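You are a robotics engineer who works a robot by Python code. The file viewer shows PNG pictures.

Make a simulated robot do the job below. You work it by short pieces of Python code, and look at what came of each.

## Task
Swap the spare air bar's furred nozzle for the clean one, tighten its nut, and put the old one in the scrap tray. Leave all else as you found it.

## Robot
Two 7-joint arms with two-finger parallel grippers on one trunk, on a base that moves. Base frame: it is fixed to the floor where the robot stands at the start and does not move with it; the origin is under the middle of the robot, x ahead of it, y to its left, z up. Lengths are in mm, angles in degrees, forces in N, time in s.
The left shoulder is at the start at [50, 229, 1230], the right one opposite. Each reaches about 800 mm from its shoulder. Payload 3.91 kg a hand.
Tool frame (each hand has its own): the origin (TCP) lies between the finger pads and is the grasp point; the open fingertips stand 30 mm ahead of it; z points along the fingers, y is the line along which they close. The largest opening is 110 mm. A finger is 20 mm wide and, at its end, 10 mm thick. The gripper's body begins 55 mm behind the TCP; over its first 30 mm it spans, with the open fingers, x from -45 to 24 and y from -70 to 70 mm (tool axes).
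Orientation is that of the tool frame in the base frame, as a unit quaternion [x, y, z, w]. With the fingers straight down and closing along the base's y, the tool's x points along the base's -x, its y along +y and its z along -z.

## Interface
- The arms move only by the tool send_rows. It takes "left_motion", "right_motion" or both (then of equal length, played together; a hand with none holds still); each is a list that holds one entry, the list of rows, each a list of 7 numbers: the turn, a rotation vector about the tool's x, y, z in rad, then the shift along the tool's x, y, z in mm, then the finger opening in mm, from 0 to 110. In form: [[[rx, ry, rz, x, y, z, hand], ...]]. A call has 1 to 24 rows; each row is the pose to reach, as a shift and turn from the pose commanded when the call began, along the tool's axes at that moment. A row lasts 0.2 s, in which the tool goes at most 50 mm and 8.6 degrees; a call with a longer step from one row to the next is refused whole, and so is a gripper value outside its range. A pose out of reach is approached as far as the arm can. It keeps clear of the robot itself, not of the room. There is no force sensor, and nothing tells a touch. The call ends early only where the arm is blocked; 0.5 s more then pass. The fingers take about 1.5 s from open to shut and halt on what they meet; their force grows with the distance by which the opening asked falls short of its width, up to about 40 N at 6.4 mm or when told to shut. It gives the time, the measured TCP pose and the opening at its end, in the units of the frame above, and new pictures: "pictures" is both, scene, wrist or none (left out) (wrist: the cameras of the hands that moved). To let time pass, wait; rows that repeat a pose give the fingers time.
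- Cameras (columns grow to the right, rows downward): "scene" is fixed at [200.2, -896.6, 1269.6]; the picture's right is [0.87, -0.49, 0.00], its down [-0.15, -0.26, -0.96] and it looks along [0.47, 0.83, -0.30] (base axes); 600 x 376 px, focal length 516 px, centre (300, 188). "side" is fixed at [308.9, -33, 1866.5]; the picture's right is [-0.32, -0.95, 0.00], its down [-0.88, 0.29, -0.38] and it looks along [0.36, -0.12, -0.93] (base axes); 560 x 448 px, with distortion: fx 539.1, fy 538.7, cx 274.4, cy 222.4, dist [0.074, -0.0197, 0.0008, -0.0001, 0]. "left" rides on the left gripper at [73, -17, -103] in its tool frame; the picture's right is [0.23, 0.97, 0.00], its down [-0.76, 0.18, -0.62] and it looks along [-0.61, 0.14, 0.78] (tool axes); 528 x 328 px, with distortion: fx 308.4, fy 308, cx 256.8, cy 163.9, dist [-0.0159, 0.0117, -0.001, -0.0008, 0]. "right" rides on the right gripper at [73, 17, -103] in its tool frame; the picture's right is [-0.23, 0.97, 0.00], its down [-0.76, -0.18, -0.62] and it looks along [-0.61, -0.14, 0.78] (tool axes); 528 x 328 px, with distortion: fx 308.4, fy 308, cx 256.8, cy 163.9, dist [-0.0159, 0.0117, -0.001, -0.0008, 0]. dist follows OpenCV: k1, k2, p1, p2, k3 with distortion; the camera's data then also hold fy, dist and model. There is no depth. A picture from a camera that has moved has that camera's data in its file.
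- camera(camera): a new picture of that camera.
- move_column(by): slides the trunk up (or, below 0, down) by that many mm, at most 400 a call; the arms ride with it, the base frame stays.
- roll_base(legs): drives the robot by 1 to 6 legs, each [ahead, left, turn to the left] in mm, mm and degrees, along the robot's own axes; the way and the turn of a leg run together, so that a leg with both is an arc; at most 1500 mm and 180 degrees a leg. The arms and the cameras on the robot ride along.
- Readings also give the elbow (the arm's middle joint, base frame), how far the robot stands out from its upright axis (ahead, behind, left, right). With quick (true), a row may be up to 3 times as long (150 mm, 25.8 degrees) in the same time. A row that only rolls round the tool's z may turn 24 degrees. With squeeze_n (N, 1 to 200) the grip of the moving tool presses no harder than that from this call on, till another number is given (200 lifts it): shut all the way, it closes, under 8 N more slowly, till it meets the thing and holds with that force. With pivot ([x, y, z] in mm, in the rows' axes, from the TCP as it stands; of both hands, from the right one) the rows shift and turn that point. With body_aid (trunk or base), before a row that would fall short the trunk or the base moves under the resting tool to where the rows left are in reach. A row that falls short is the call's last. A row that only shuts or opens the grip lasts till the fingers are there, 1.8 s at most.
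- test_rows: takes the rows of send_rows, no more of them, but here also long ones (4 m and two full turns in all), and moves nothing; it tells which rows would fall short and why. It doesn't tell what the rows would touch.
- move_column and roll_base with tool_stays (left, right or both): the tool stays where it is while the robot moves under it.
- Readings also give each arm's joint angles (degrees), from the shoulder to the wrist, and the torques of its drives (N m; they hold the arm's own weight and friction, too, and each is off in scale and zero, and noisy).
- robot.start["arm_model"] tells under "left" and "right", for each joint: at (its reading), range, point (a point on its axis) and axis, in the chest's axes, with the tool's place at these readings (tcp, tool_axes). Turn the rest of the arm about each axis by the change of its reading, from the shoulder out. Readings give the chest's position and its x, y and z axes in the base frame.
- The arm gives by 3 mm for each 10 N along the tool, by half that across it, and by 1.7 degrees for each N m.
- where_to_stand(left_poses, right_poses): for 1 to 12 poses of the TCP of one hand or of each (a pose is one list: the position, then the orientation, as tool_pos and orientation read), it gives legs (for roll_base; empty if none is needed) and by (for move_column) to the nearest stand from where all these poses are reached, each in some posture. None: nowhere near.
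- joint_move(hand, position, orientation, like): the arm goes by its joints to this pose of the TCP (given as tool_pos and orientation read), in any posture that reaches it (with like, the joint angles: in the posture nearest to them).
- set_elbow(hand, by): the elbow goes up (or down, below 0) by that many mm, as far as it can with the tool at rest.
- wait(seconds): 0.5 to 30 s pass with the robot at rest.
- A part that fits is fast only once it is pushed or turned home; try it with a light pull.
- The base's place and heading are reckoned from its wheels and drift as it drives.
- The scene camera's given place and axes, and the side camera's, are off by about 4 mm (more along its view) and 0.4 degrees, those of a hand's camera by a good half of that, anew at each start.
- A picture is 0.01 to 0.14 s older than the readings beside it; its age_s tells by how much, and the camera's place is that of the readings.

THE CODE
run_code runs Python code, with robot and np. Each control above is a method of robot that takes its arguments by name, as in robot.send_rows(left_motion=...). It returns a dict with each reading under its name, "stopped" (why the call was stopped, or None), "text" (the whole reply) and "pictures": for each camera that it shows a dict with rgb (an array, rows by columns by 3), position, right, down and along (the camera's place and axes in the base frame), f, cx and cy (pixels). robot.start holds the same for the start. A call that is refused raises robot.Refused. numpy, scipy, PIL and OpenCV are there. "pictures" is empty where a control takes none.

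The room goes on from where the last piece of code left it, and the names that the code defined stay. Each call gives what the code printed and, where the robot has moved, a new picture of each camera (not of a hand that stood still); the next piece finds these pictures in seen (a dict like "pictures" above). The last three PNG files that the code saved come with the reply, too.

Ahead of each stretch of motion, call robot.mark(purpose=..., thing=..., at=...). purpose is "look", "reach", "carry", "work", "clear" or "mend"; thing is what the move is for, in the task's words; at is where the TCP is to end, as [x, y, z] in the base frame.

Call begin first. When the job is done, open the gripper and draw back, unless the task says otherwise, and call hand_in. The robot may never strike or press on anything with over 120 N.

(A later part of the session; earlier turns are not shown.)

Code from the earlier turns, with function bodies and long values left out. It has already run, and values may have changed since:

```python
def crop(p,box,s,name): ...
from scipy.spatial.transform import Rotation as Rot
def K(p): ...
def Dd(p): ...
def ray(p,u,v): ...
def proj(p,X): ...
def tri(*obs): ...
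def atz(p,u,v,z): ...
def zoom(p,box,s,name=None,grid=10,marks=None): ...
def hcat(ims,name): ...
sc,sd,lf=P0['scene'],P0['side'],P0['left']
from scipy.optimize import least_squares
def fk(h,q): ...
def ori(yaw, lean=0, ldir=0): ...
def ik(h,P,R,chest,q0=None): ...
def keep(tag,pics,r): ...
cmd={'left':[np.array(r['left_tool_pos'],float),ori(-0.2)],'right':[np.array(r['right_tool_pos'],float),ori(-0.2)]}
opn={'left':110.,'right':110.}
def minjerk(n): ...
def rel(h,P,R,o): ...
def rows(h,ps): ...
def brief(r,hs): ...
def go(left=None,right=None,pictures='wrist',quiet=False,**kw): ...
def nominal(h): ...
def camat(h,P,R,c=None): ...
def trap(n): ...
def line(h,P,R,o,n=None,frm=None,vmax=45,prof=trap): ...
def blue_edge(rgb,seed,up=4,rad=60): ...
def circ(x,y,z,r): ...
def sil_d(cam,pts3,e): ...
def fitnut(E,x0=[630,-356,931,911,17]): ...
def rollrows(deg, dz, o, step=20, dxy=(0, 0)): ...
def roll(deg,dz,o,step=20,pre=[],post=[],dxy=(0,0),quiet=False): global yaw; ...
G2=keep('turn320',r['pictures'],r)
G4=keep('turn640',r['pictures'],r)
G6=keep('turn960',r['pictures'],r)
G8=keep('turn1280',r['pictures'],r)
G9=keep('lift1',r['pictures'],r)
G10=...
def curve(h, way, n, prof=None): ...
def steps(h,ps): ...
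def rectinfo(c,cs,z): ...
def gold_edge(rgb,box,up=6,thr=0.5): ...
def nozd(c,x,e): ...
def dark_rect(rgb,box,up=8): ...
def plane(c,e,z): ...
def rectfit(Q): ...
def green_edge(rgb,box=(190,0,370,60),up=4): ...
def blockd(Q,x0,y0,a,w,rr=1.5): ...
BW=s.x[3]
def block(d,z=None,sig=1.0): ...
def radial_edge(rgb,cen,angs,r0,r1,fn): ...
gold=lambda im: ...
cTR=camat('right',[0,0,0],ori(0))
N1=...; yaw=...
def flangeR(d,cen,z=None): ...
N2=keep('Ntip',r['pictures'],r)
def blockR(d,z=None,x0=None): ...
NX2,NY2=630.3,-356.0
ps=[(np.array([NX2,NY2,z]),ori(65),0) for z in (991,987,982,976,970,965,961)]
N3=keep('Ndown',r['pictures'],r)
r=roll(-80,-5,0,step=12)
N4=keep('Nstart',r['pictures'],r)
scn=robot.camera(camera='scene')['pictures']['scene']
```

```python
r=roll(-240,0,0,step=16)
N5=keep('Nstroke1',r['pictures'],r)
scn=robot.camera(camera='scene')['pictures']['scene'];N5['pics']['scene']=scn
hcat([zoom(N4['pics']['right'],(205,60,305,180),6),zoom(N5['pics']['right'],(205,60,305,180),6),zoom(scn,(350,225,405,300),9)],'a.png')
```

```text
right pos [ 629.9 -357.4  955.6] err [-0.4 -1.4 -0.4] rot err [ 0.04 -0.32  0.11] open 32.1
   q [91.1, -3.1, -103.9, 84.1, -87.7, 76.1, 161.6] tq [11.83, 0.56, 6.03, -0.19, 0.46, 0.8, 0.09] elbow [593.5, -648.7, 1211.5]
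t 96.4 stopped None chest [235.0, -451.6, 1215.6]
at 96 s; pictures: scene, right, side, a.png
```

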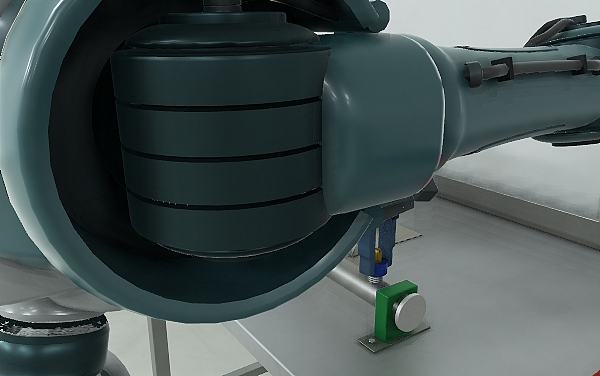

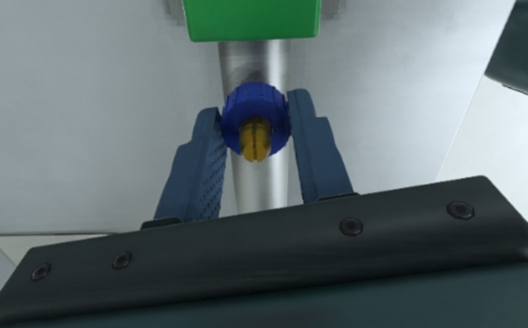

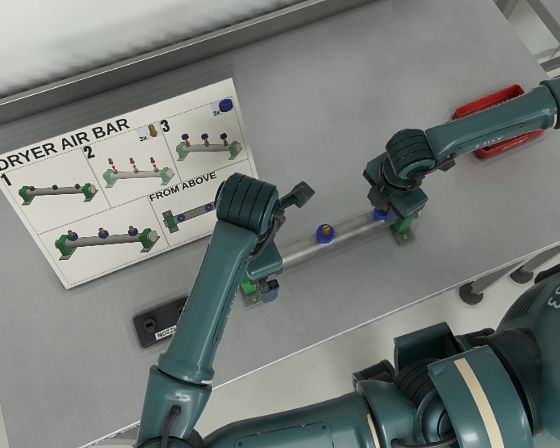

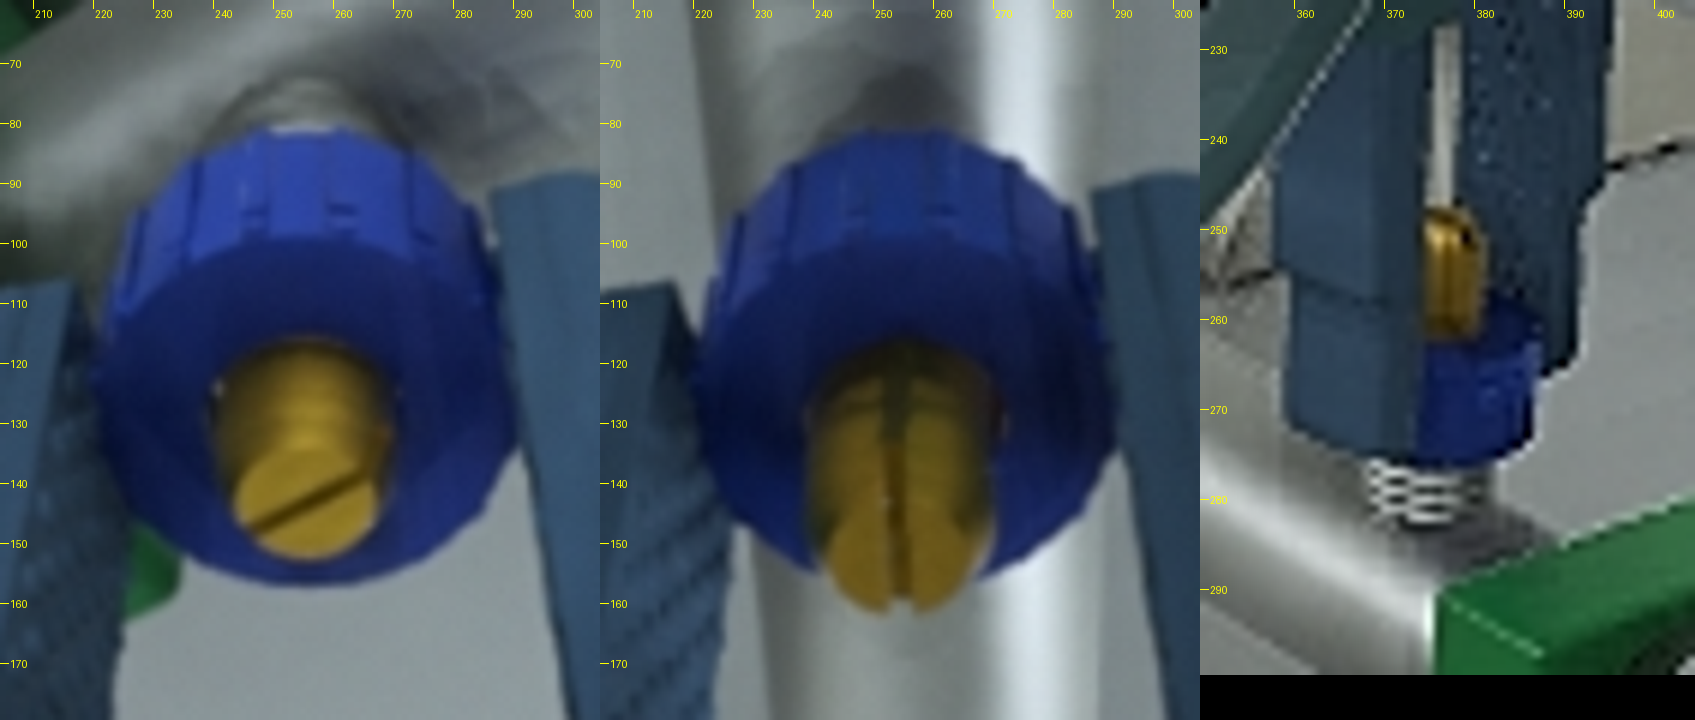

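```python
def shot(tag,r,ref):
    d=keep(tag,r['pictures'],r)
    d['pics']['scene']=robot.camera(camera='scene')['pictures']['scene']
    hcat([zoom(ref['pics']['right'],(205,65,305,185),6),zoom(d['pics']['right'],(205,65,305,185),6),zoom(d['pics']['scene'],(350,230,405,300),10)],'a.png')
    return d
r=roll(320,-3.5,41,step=22,pre=[41],post=[0],dxy=(-0.5,0.1))
N6=keep('Nregrip1',r['pictures'],r)
r=roll(-320,-3.3,0)
N7=shot('Nstroke2',r,N6);print(cmd['right'][0])
```

```text
right pos [ 631.1 -356.1  953.7] err [ 1.3 -0.2  1.2] rot err [ 0.23  0.28 -0.16] open 33.1
   q [88.5, -2.7, -101.5, 83.7, -90.1, 78.4, -158.5] tq [12.51, 0.05, 6.06, -0.36, 0.07, 0.06, 0.04] elbow [593.7, -649.6, 1203.6]
t 100.9 stopped None chest [234.8, -451.9, 1215.6]
right pos [ 631.1 -356.9  952. ] err [ 1.3 -1.   2.8] rot err [-0.09  0.07 -0.05] open 32.8
   q [90.3, -3.4, -104.2, 83.3, -87.8, 76.0, 161.1] tq [10.63, 0.58, 4.63, -0.61, -0.06, -0.22, 0.08] elbow [592.7, -645.4, 1213.9]
t 104.7 stopped None chest [233.8, -452.8, 1217.7]
[ 629.8 -355.9  949.2]
at 105 s; pictures: scene, right, side, a.png
```

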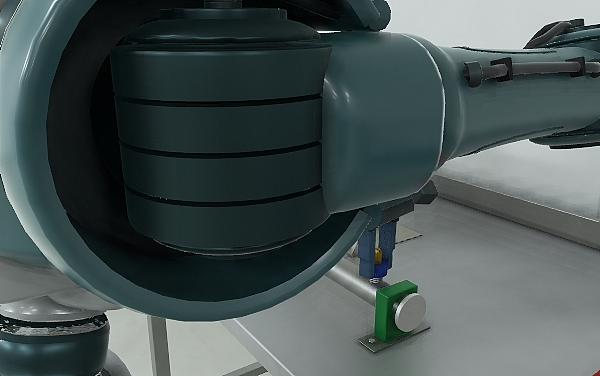

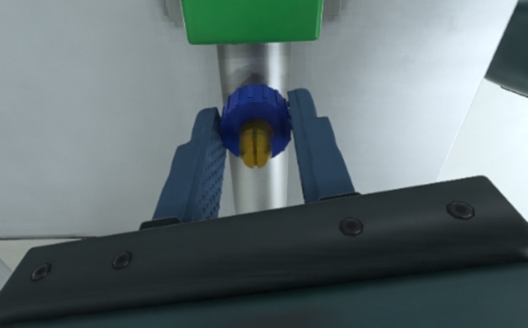

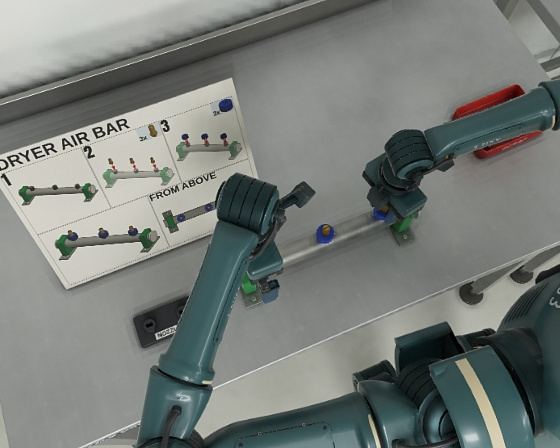

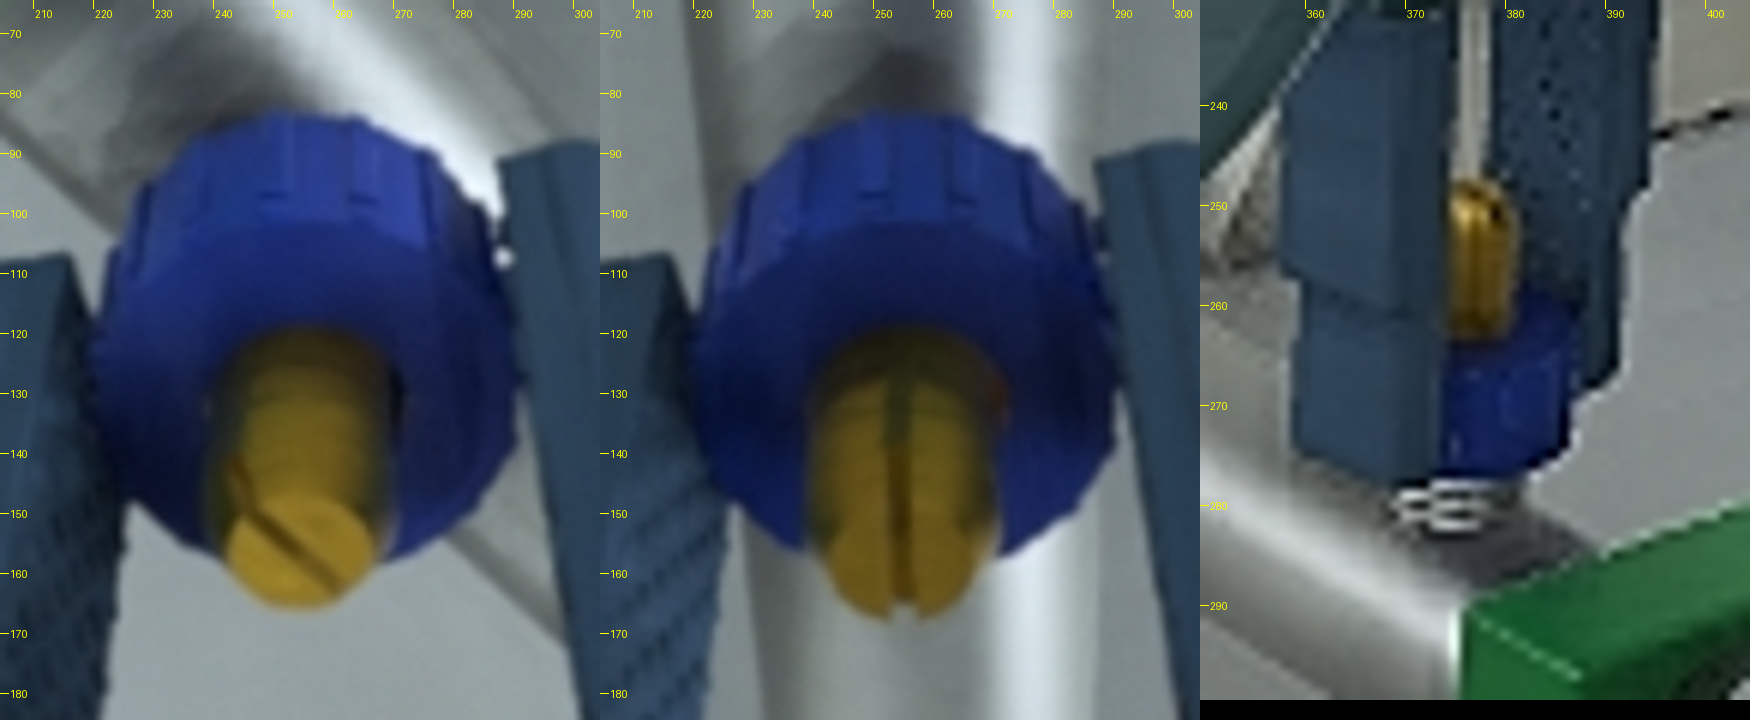

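```python
r=roll(320,1.0,41,step=22,pre=[41],post=[0],dxy=(-0.2,0.1))
N8=keep('Nregrip2',r['pictures'],r)
r=roll(-320,-2.4,0)
N9=shot('Nstroke3',r,N8);print(cmd['right'][0])
```

```text
right pos [ 629.6 -356.2  949.2] err [ 0.  -0.4 -1. ] rot err [0.1  0.06 0.19] open 32.8
   q [88.4, -2.8, -102.2, 83.6, -90.2, 77.8, -158.8] tq [12.07, -1.15, 6.36, 0.08, 0.39, 0.01, 0.01] elbow [589.9, -647.5, 1204.7]
t 109.4 stopped None chest [234.3, -452.7, 1217.7]
right pos [ 630.2 -356.4  949.4] err [ 0.6 -0.6  1.6] rot err [-0.16 -0.02 -0.05] open 32.8
   q [89.5, -3.1, -103.1, 83.6, -89.1, 77.1, 161.5] tq [10.66, -0.06, 4.93, 0.28, 0.62, 0.29, 0.07] elbow [593.0, -646.3, 1205.5]
t 113.1 stopped None chest [234.1, -452.7, 1213.3]
[ 629.6 -355.8  947.8]
at 113 s; pictures: scene, right, side, a.png
```

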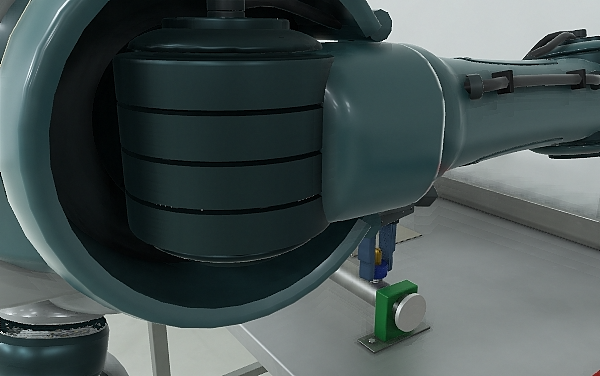

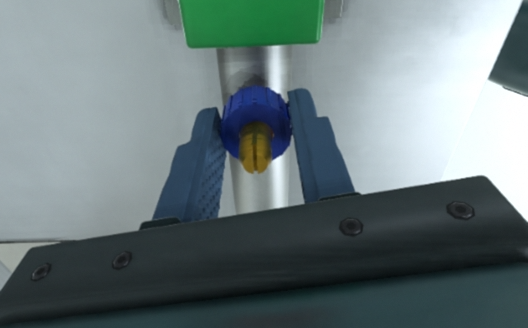

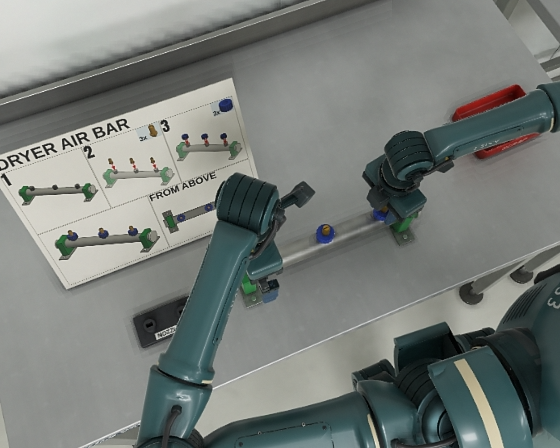

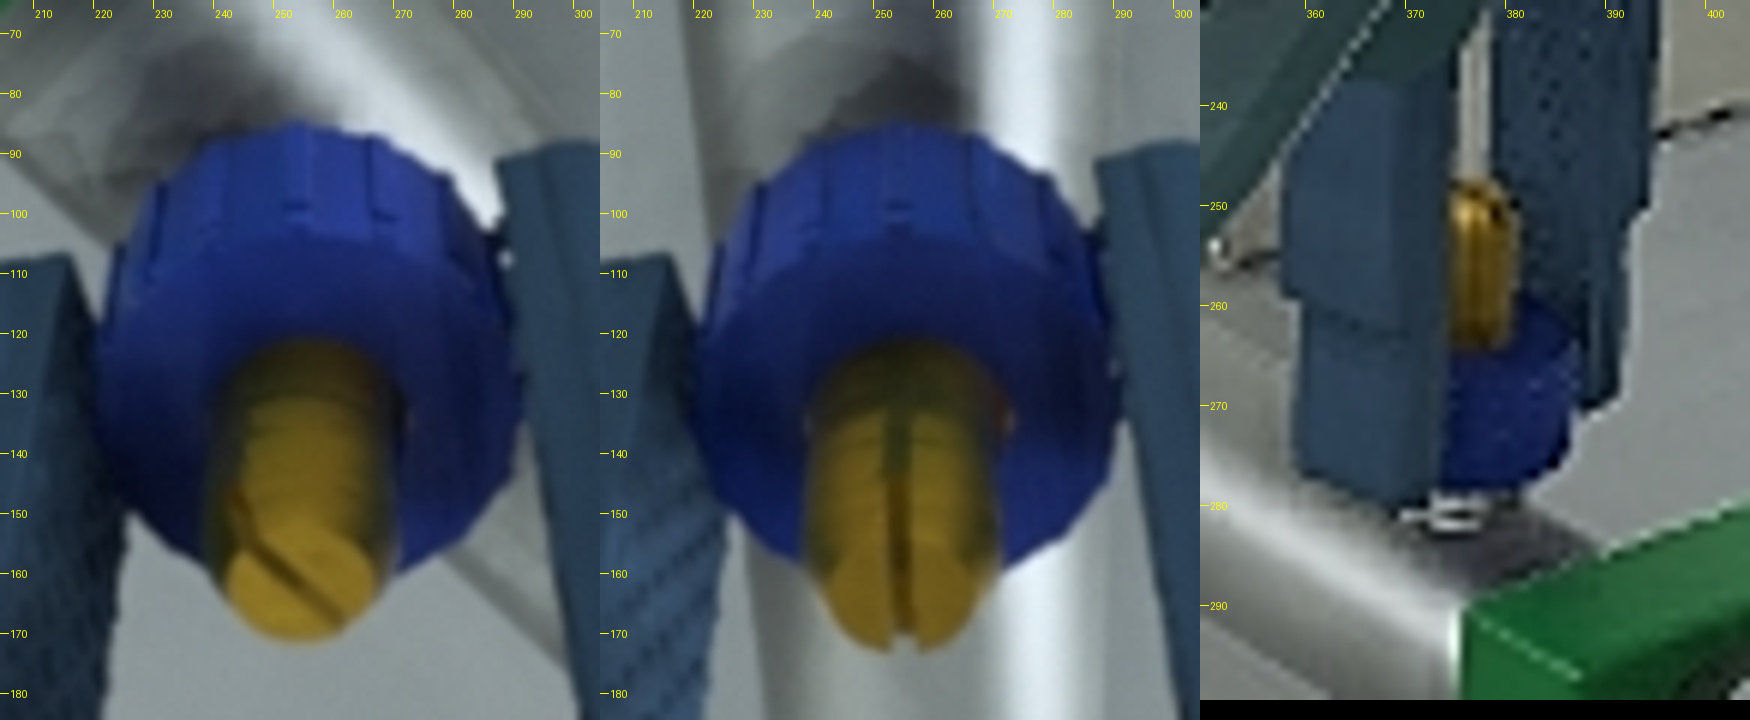

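```python
r=roll(320,1.3,41,step=22,pre=[41],post=[0])
N10=keep('Nregrip3',r['pictures'],r)
r=roll(-200,-1.4,0,step=18)
tot=200;hist=[]
def tw(r): return np.degrees((Rot.from_quat(r['right_orientation'])*cmd['right'][1].inv()).as_rotvec()[2]).round(2)
while abs(r['right_joint torques'][6])<0.25 and tot<320:
    r=roll(-20,-0.1,0,step=10,quiet=True);tot+=20
    hist.append(keep('t%d'%tot,r['pictures'],r))
    print(tot,r['right_joint torques'][6],tw(r),r['right_joint angles'][6],r['right_tool_pos'],r['time'])
N11=shot('Nstroke4',r,N10);print(cmd['right'][0])
```

```text
right pos [ 629.9 -355.9  949.4] err [ 0.3 -0.1  0.3] rot err [ 0.16 -0.04 -0.  ] open 32.3
   q [88.5, -3.0, -102.8, 83.5, -90.1, 77.1, -158.5] tq [12.11, -0.45, 6.55, -0.32, 0.26, -0.22, -0.02] elbow [593.3, -643.7, 1207.3]
t 118.2 stopped None chest [233.8, -452.1, 1217.1]
right pos [ 630.3 -355.5  947.3] err [ 0.7  0.3 -0.4] rot err [-0.19  0.17  0.03] open 32.3
   q [88.2, -3.1, -102.6, 83.1, -90.2, 77.4, 41.2] tq [11.48, -0.04, 5.44, -0.06, 0.29, 0.52, 0.05] elbow [592.0, -646.8, 1204.7]
t 121.1 stopped None chest [234.0, -451.7, 1217.3]
220 0.03 0.07 61.2 [630.3, -355.6, 947.2] 122.0
240 0.1 -0.19 81.4 [630.3, -355.6, 947.0] 123.2
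260 0.12 0.18 101.1 [630.3, -355.7, 946.9] 124.1
280 0.13 -0.02 121.3 [630.3, -355.8, 946.9] 125.0
300 0.27 0.23 141.1 [630.2, -355.9, 946.8] 125.9
[ 629.6 -355.8  947.2]
at 126 s; pictures: scene, right, side, a.png
```

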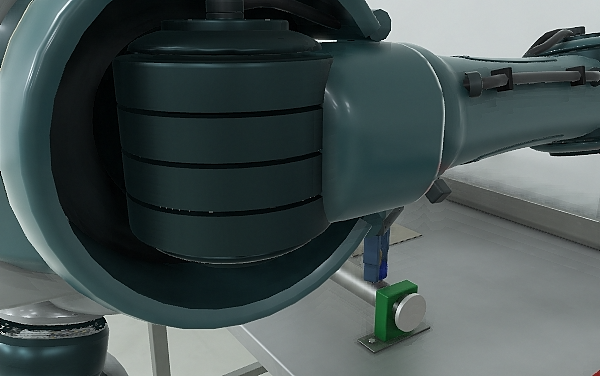

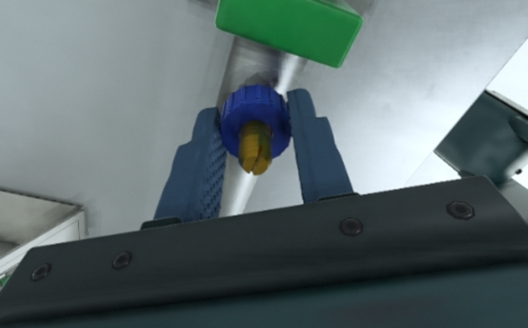

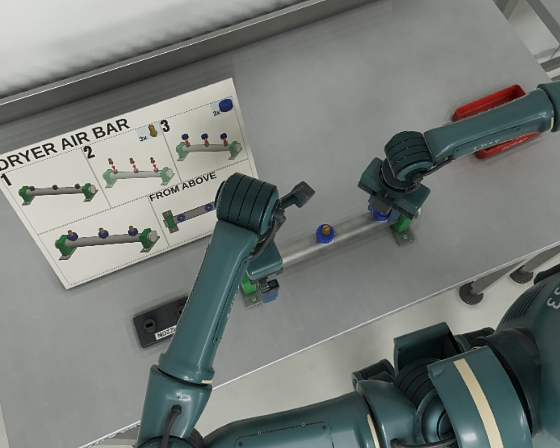

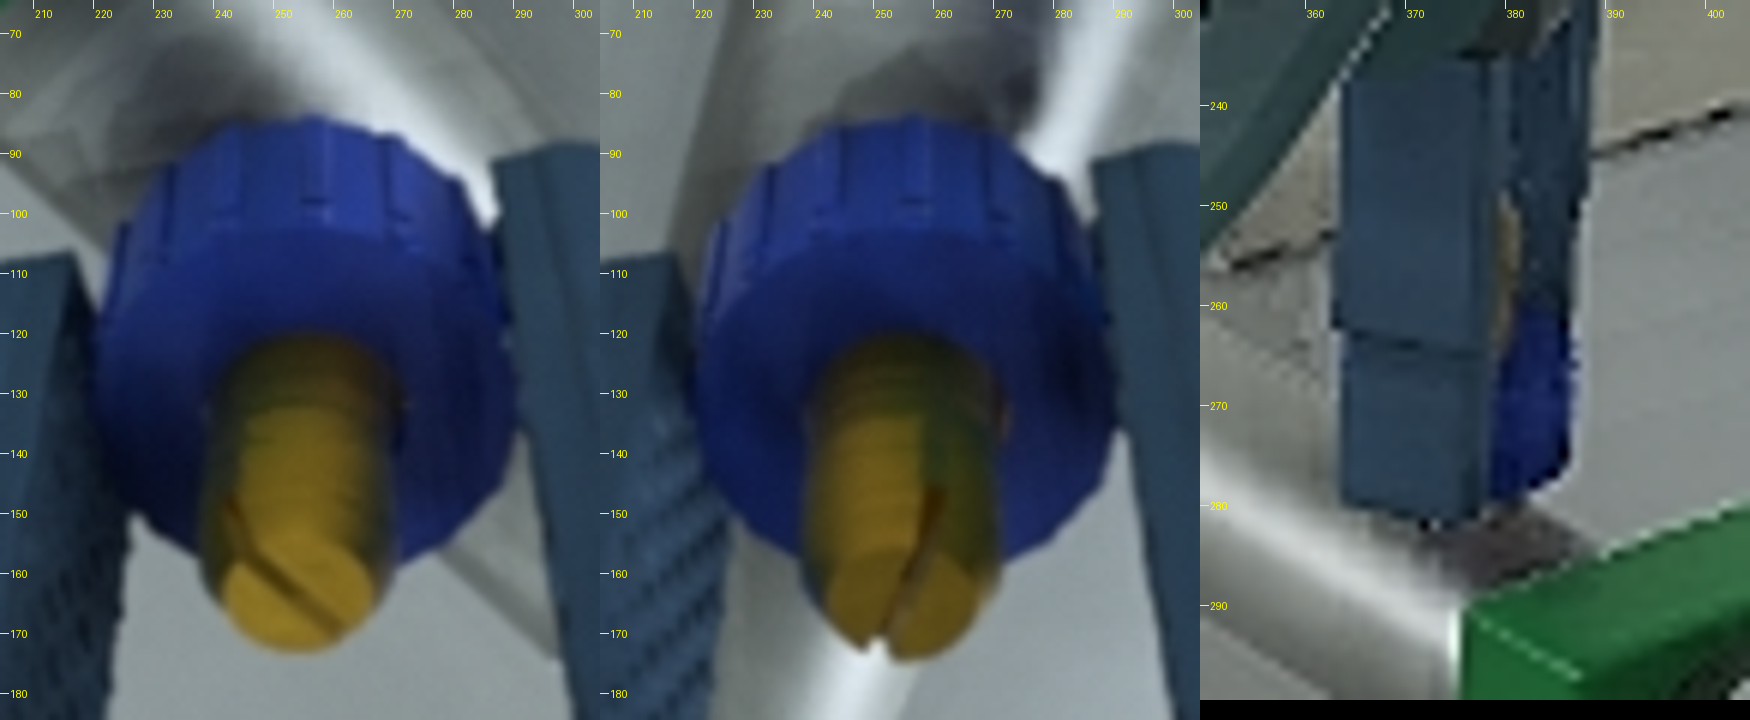

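```python
for k in range(2):
    r=roll(-13,0,0,step=8,quiet=True);tot+=13
    hist.append(keep('t%d'%tot,r['pictures'],r))
    print(tot,r['right_joint torques'][6],tw(r),r['right_joint angles'][6],r['right_tool_pos'],r['time'])
    if r['right_joint torques'][6]>0.8: break
hcat([zoom(d['pics']['right'],(212,70,298,180),6) for d in hist[-3:]],'a.png')
```

```text
313 0.33 0.59 153.9 [630.2, -355.9, 946.8] 126.8
326 0.37 0.57 166.9 [631.9, -356.7, 945.7] 127.7
at 128 s; pictures: scene, right, side, a.png
```

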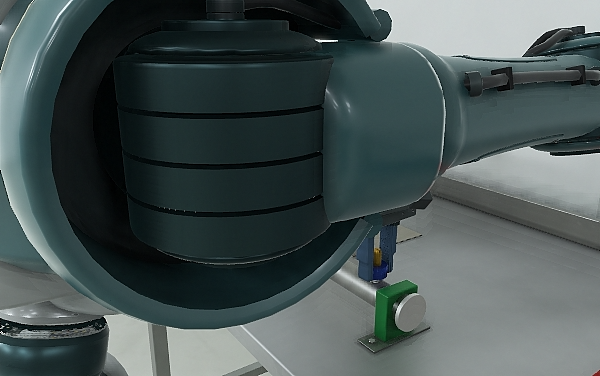

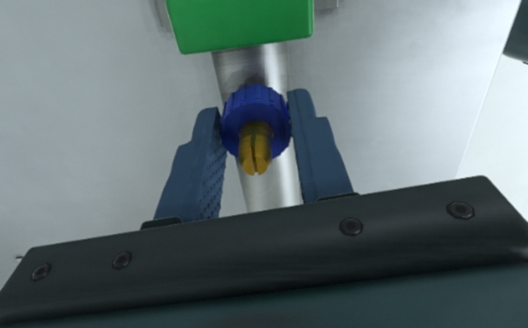

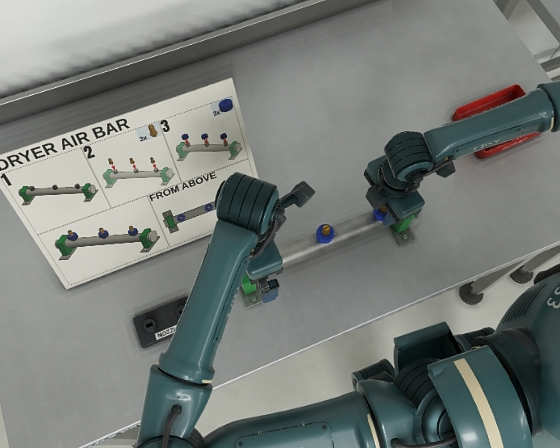

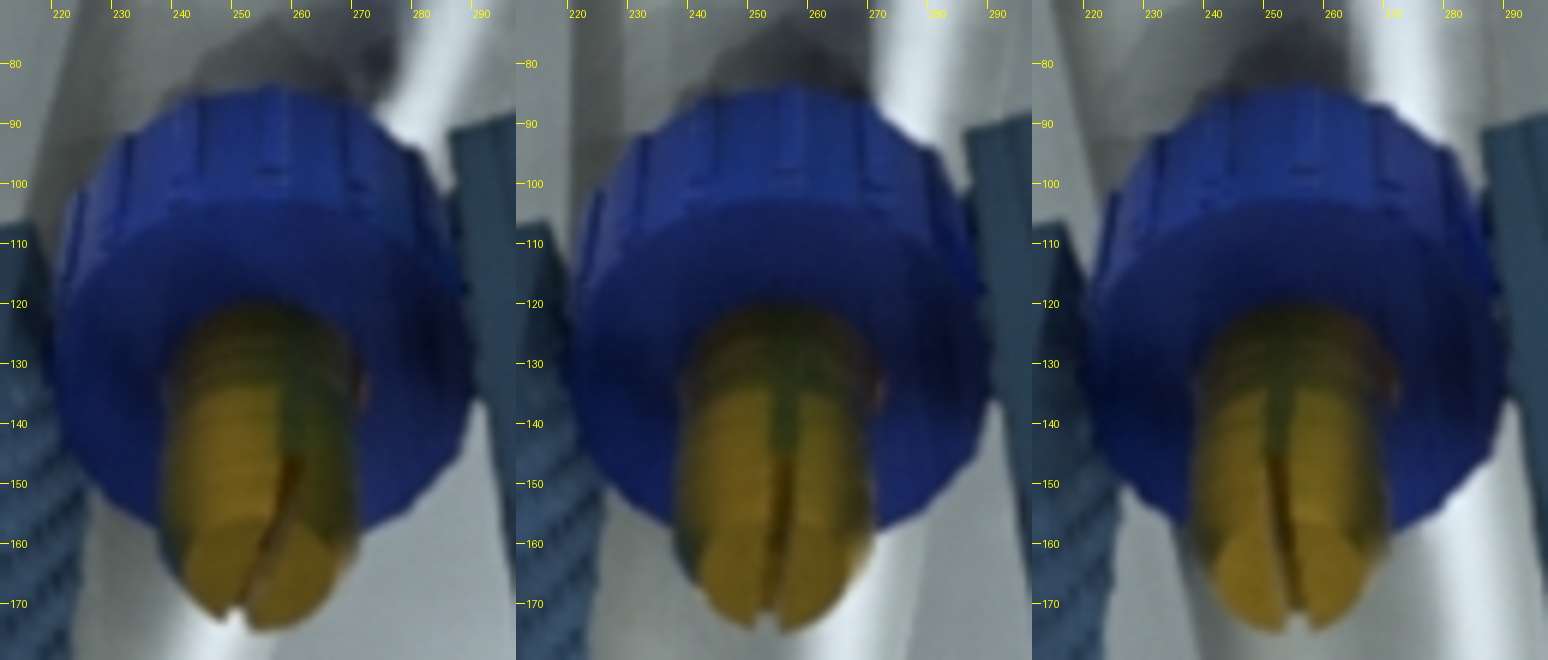

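```python
r=roll(130,0,41,step=22,pre=[41],post=[0],dxy=(0.2,-0.1))
N12=keep('Nregrip4',r['pictures'],r);h2=[N12]
for k in range(3):
    r=roll(-15,0,0,step=8,quiet=True);tot+=15
    h2.append(keep('t%d'%tot,r['pictures'],r))
    print(tot,r['right_joint torques'][6],tw(r),r['right_joint angles'][6],r['right_tool_pos'],r['time'])
    if r['right_joint torques'][6]>0.7: break
hcat([zoom(d['pics']['right'],(215,75,295,180),6) for d in h2],'a.png')
```

```text
right pos [ 631.7 -356.6  945.9] err [ 1.9 -0.7 -1.3] rot err [-0.1  -0.05  0.03] open 33.1
   q [89.1, -3.1, -102.8, 83.5, -89.4, 77.3, 37.4] tq [12.09, -0.72, 6.53, 0.67, 0.42, -0.23, 0.15] elbow [593.4, -648.4, 1202.9]
t 130.4 stopped None chest [235.3, -453.5, 1212.3]
341 0.46 0.8 51.8 [631.7, -356.6, 945.9] 131.4
356 0.51 0.7 66.9 [631.6, -356.6, 945.8] 132.4
371 0.28 0.7 82.0 [629.9, -355.6, 947.2] 133.9
at 134 s; pictures: scene, right, side, a.png
```

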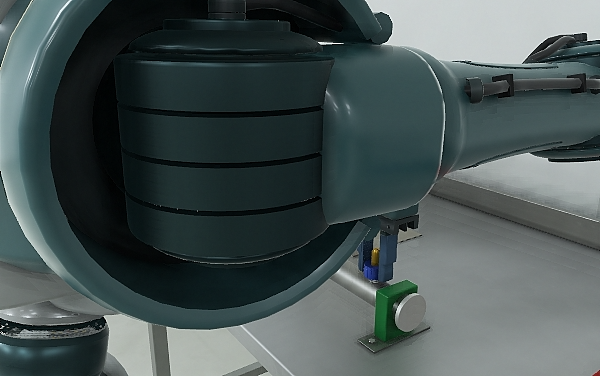

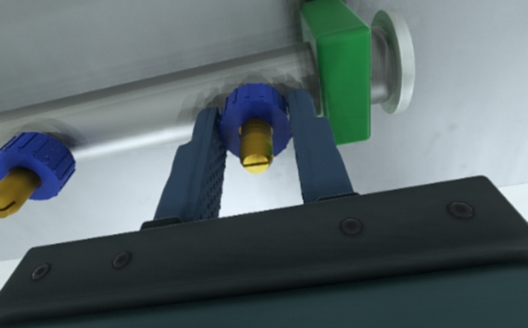

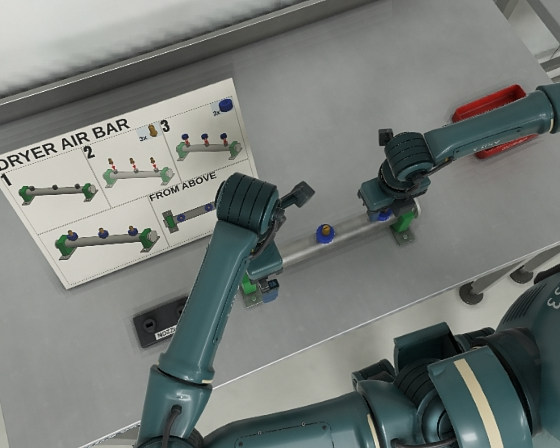

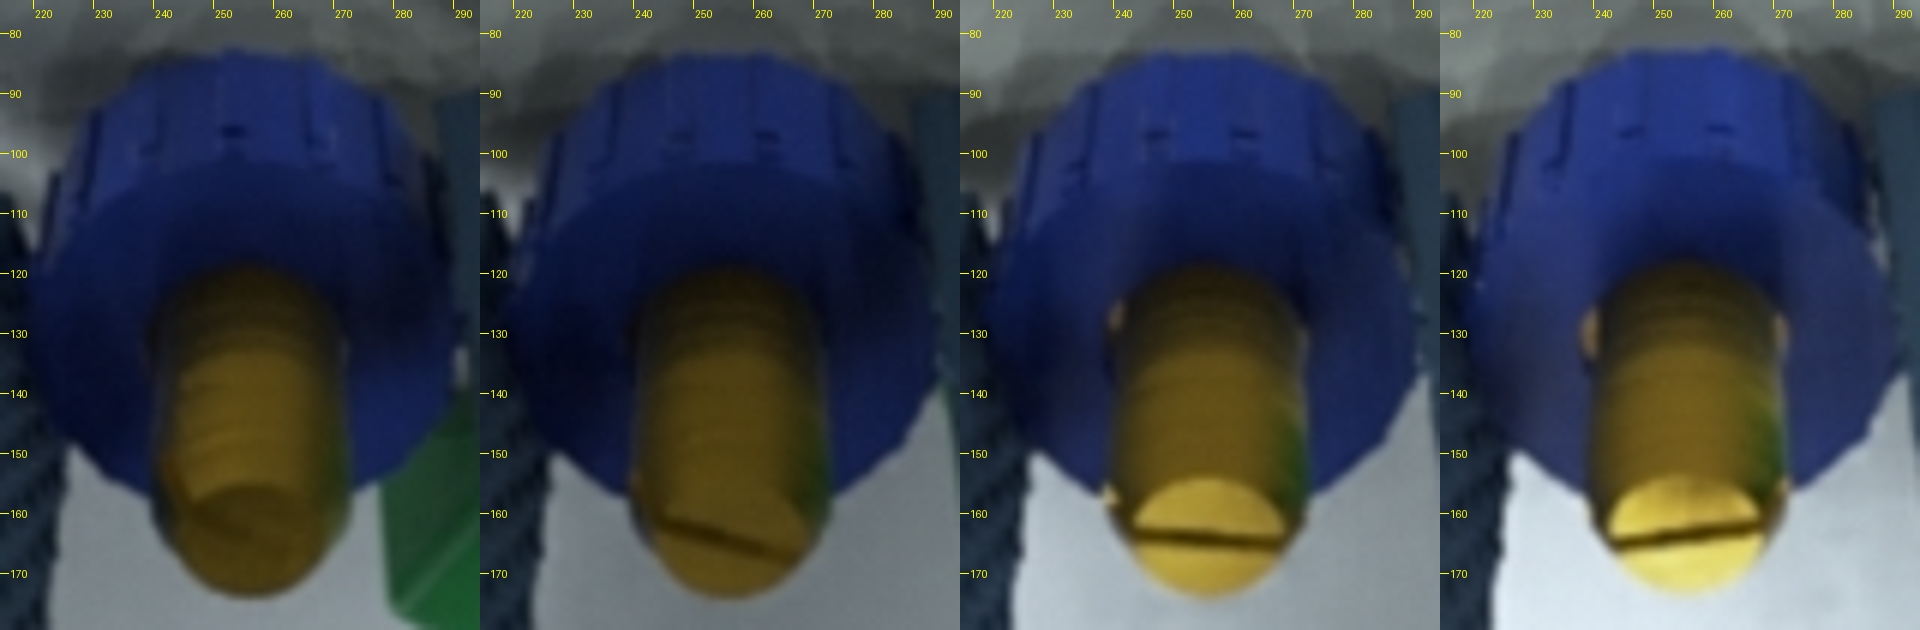

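```python
h3=[h2[-1]]
for k in range(2):
    r=roll(-14,0,0,step=8,quiet=True);tot+=14
    h3.append(keep('t%d'%tot,r['pictures'],r))
    print(tot,r['right_joint torques'],tw(r),r['right_joint angles'][6],r['right_tool_pos'],r['right_opening'],r['time'])
    if r['right_joint torques'][6]>0.8: break
print([(d['r']['right_opening'],d['r']['right_joint torques']) for d in h2])
hcat([zoom(d['pics']['right'],(215,75,295,180),7) for d in h3],'a.png')
```

```text
385 [13.94, 0.68, 8.06, -1.08, 0.11, -0.02, 0.88] 1.62 94.9 [630.2, -355.5, 947.2] 32.6 134.9
[(33.1, [12.09, -0.72, 6.53, 0.67, 0.42, -0.23, 0.15]), (32.6, [11.01, -0.28, 6.11, 0.3, 0.87, 0.22, 0.46]), (32.6, [13.14, 0.66, 6.26, -0.56, 0.48, 0.52, 0.51]), (32.5, [14.62, 0.55, 8.08, -0.42, 0.18, 0.13, 0.28])]
at 135 s; pictures: scene, right, side, a.png
```

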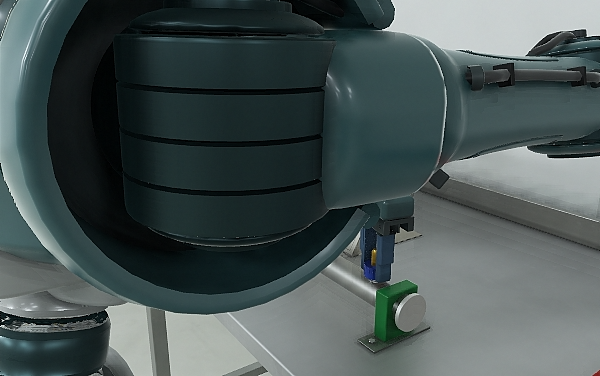

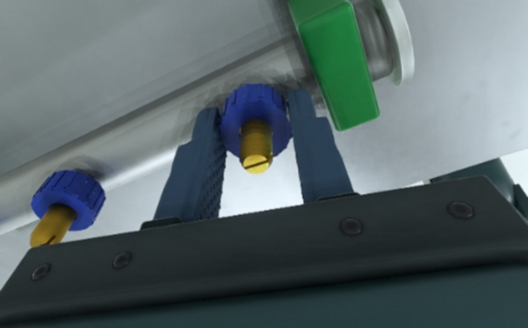

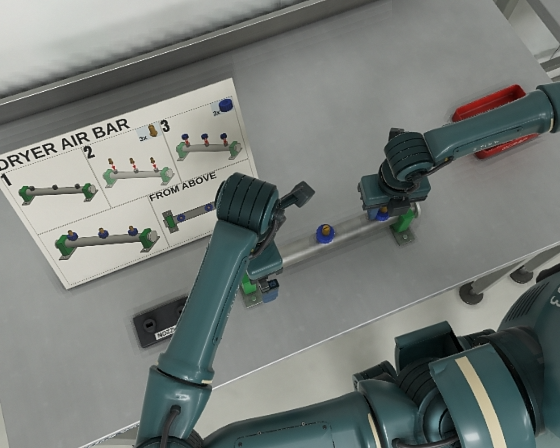

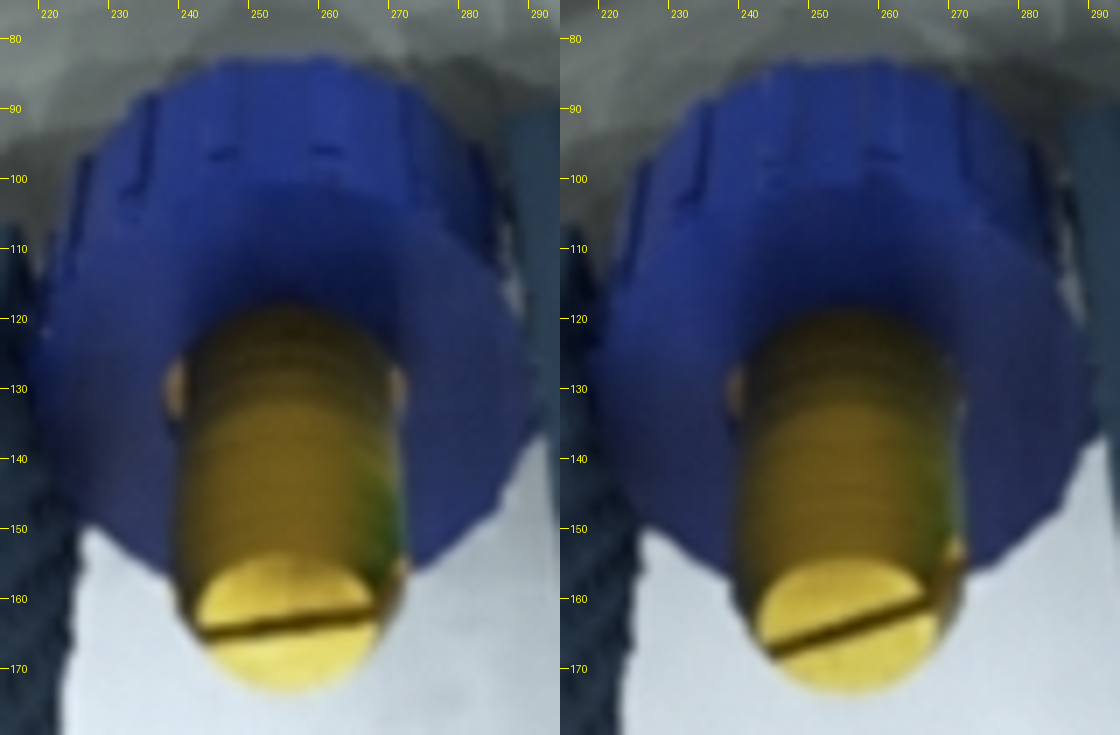

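```python
r=roll(-9,-0.8,0,step=5,quiet=True);tot+=9
h3.append(keep('t%d'%tot,r['pictures'],r))
print(tot,r['right_joint torques'],tw(r),r['right_joint angles'][6],r['right_tool_pos'],r['right_opening'],r['time'],yaw)
hcat([zoom(d['pics']['right'],(215,75,295,180),7) for d in h3],'a.png')
```

```text
394 [13.32, 0.58, 7.37, -0.67, 0.09, -0.3, 0.92] 1.64 103.9 [630.4, -355.5, 947.2] 32.6 135.7 161.0
at 136 s; pictures: scene, right, side, a.png
```

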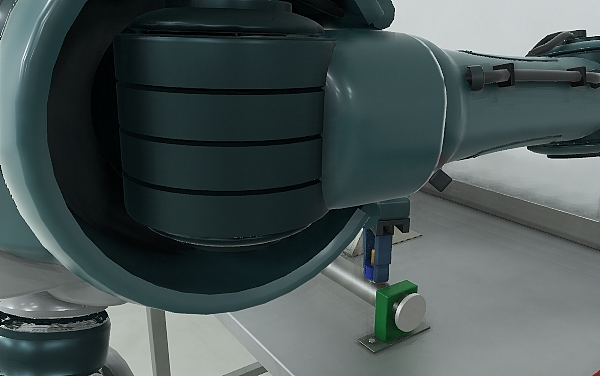

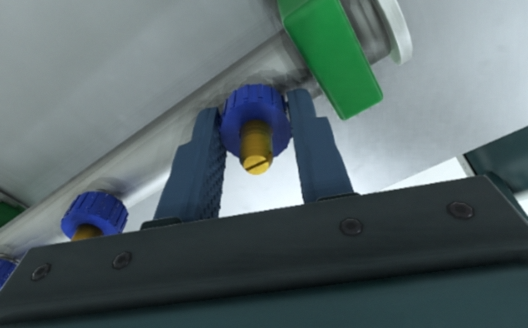

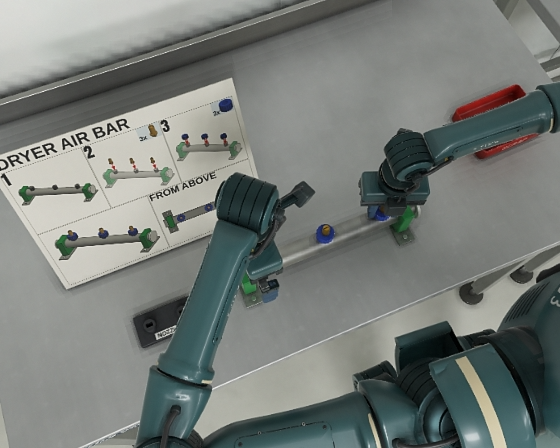

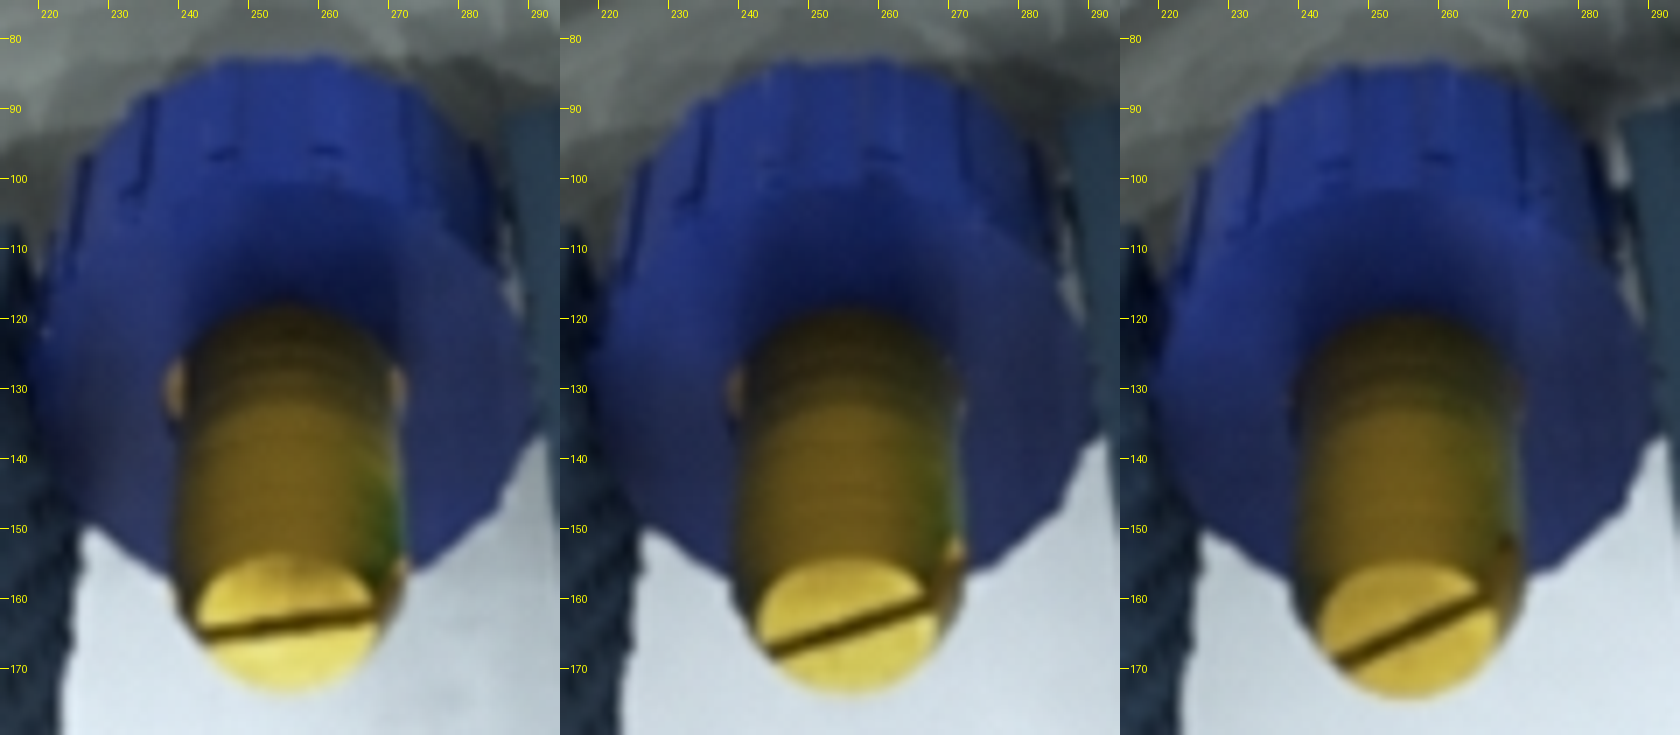

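```python
robot.mark(purpose="clear",thing="tightened nut",at=[575,-450,1110])
p0=cmd['right'][0].copy();Rr=ori(yaw+1.5)
pre=[(p0,Rr,0),(p0,Rr,46)]
save=[p0.copy(),cmd['right'][1]];cmd['right']=[p0,Rr];opn['right']=46
up=[(p0+[0,0,6],Rr,46),(p0+[0,0,22],Rr,48)]
cmd['right']=[up[-1][0],Rr];opn['right']=48
rest=curve('right',[(p0+[0,0,65],Rr,62),([575,-450,1110],ori(150),110)],8)
cmd['right']=save
ps=pre+up+rest
print(steps('right',ps),robot.test_rows(right_motion=rows('right',ps))['text'])
r=go(right=ps,pictures='both')
F=keep('final',r['pictures'],r)
hcat([zoom(sc,(355,240,400,295),12),zoom(F['pics']['scene'],(355,240,400,295),12),zoom(sc,(305,215,345,265),12)],'a.png')
fs=robot.camera(camera='side')['pictures']['side']
zoom(fs,(120,70,560,360),4,'b.png',grid=0);
```

```text
(np.float64(36.4), np.float64(2.4)) every row is in reach
right pos [ 573.6 -448.6 1111.3] err [-1.4  1.4  1.3] rot err [ 0.05 -0.25  0.09] open 109.2
   q [104.8, 16.2, -89.1, 110.7, -75.1, 89.6, 124.3] tq [10.72, 0.93, 5.65, -1.6, -0.04, -0.02, -0.01] elbow [576.2, -747.8, 1298.9]
t 139.3 stopped None chest [234.5, -453.3, 1220.3]
at 139 s; pictures: scene, right, side, a.png, b.png
```

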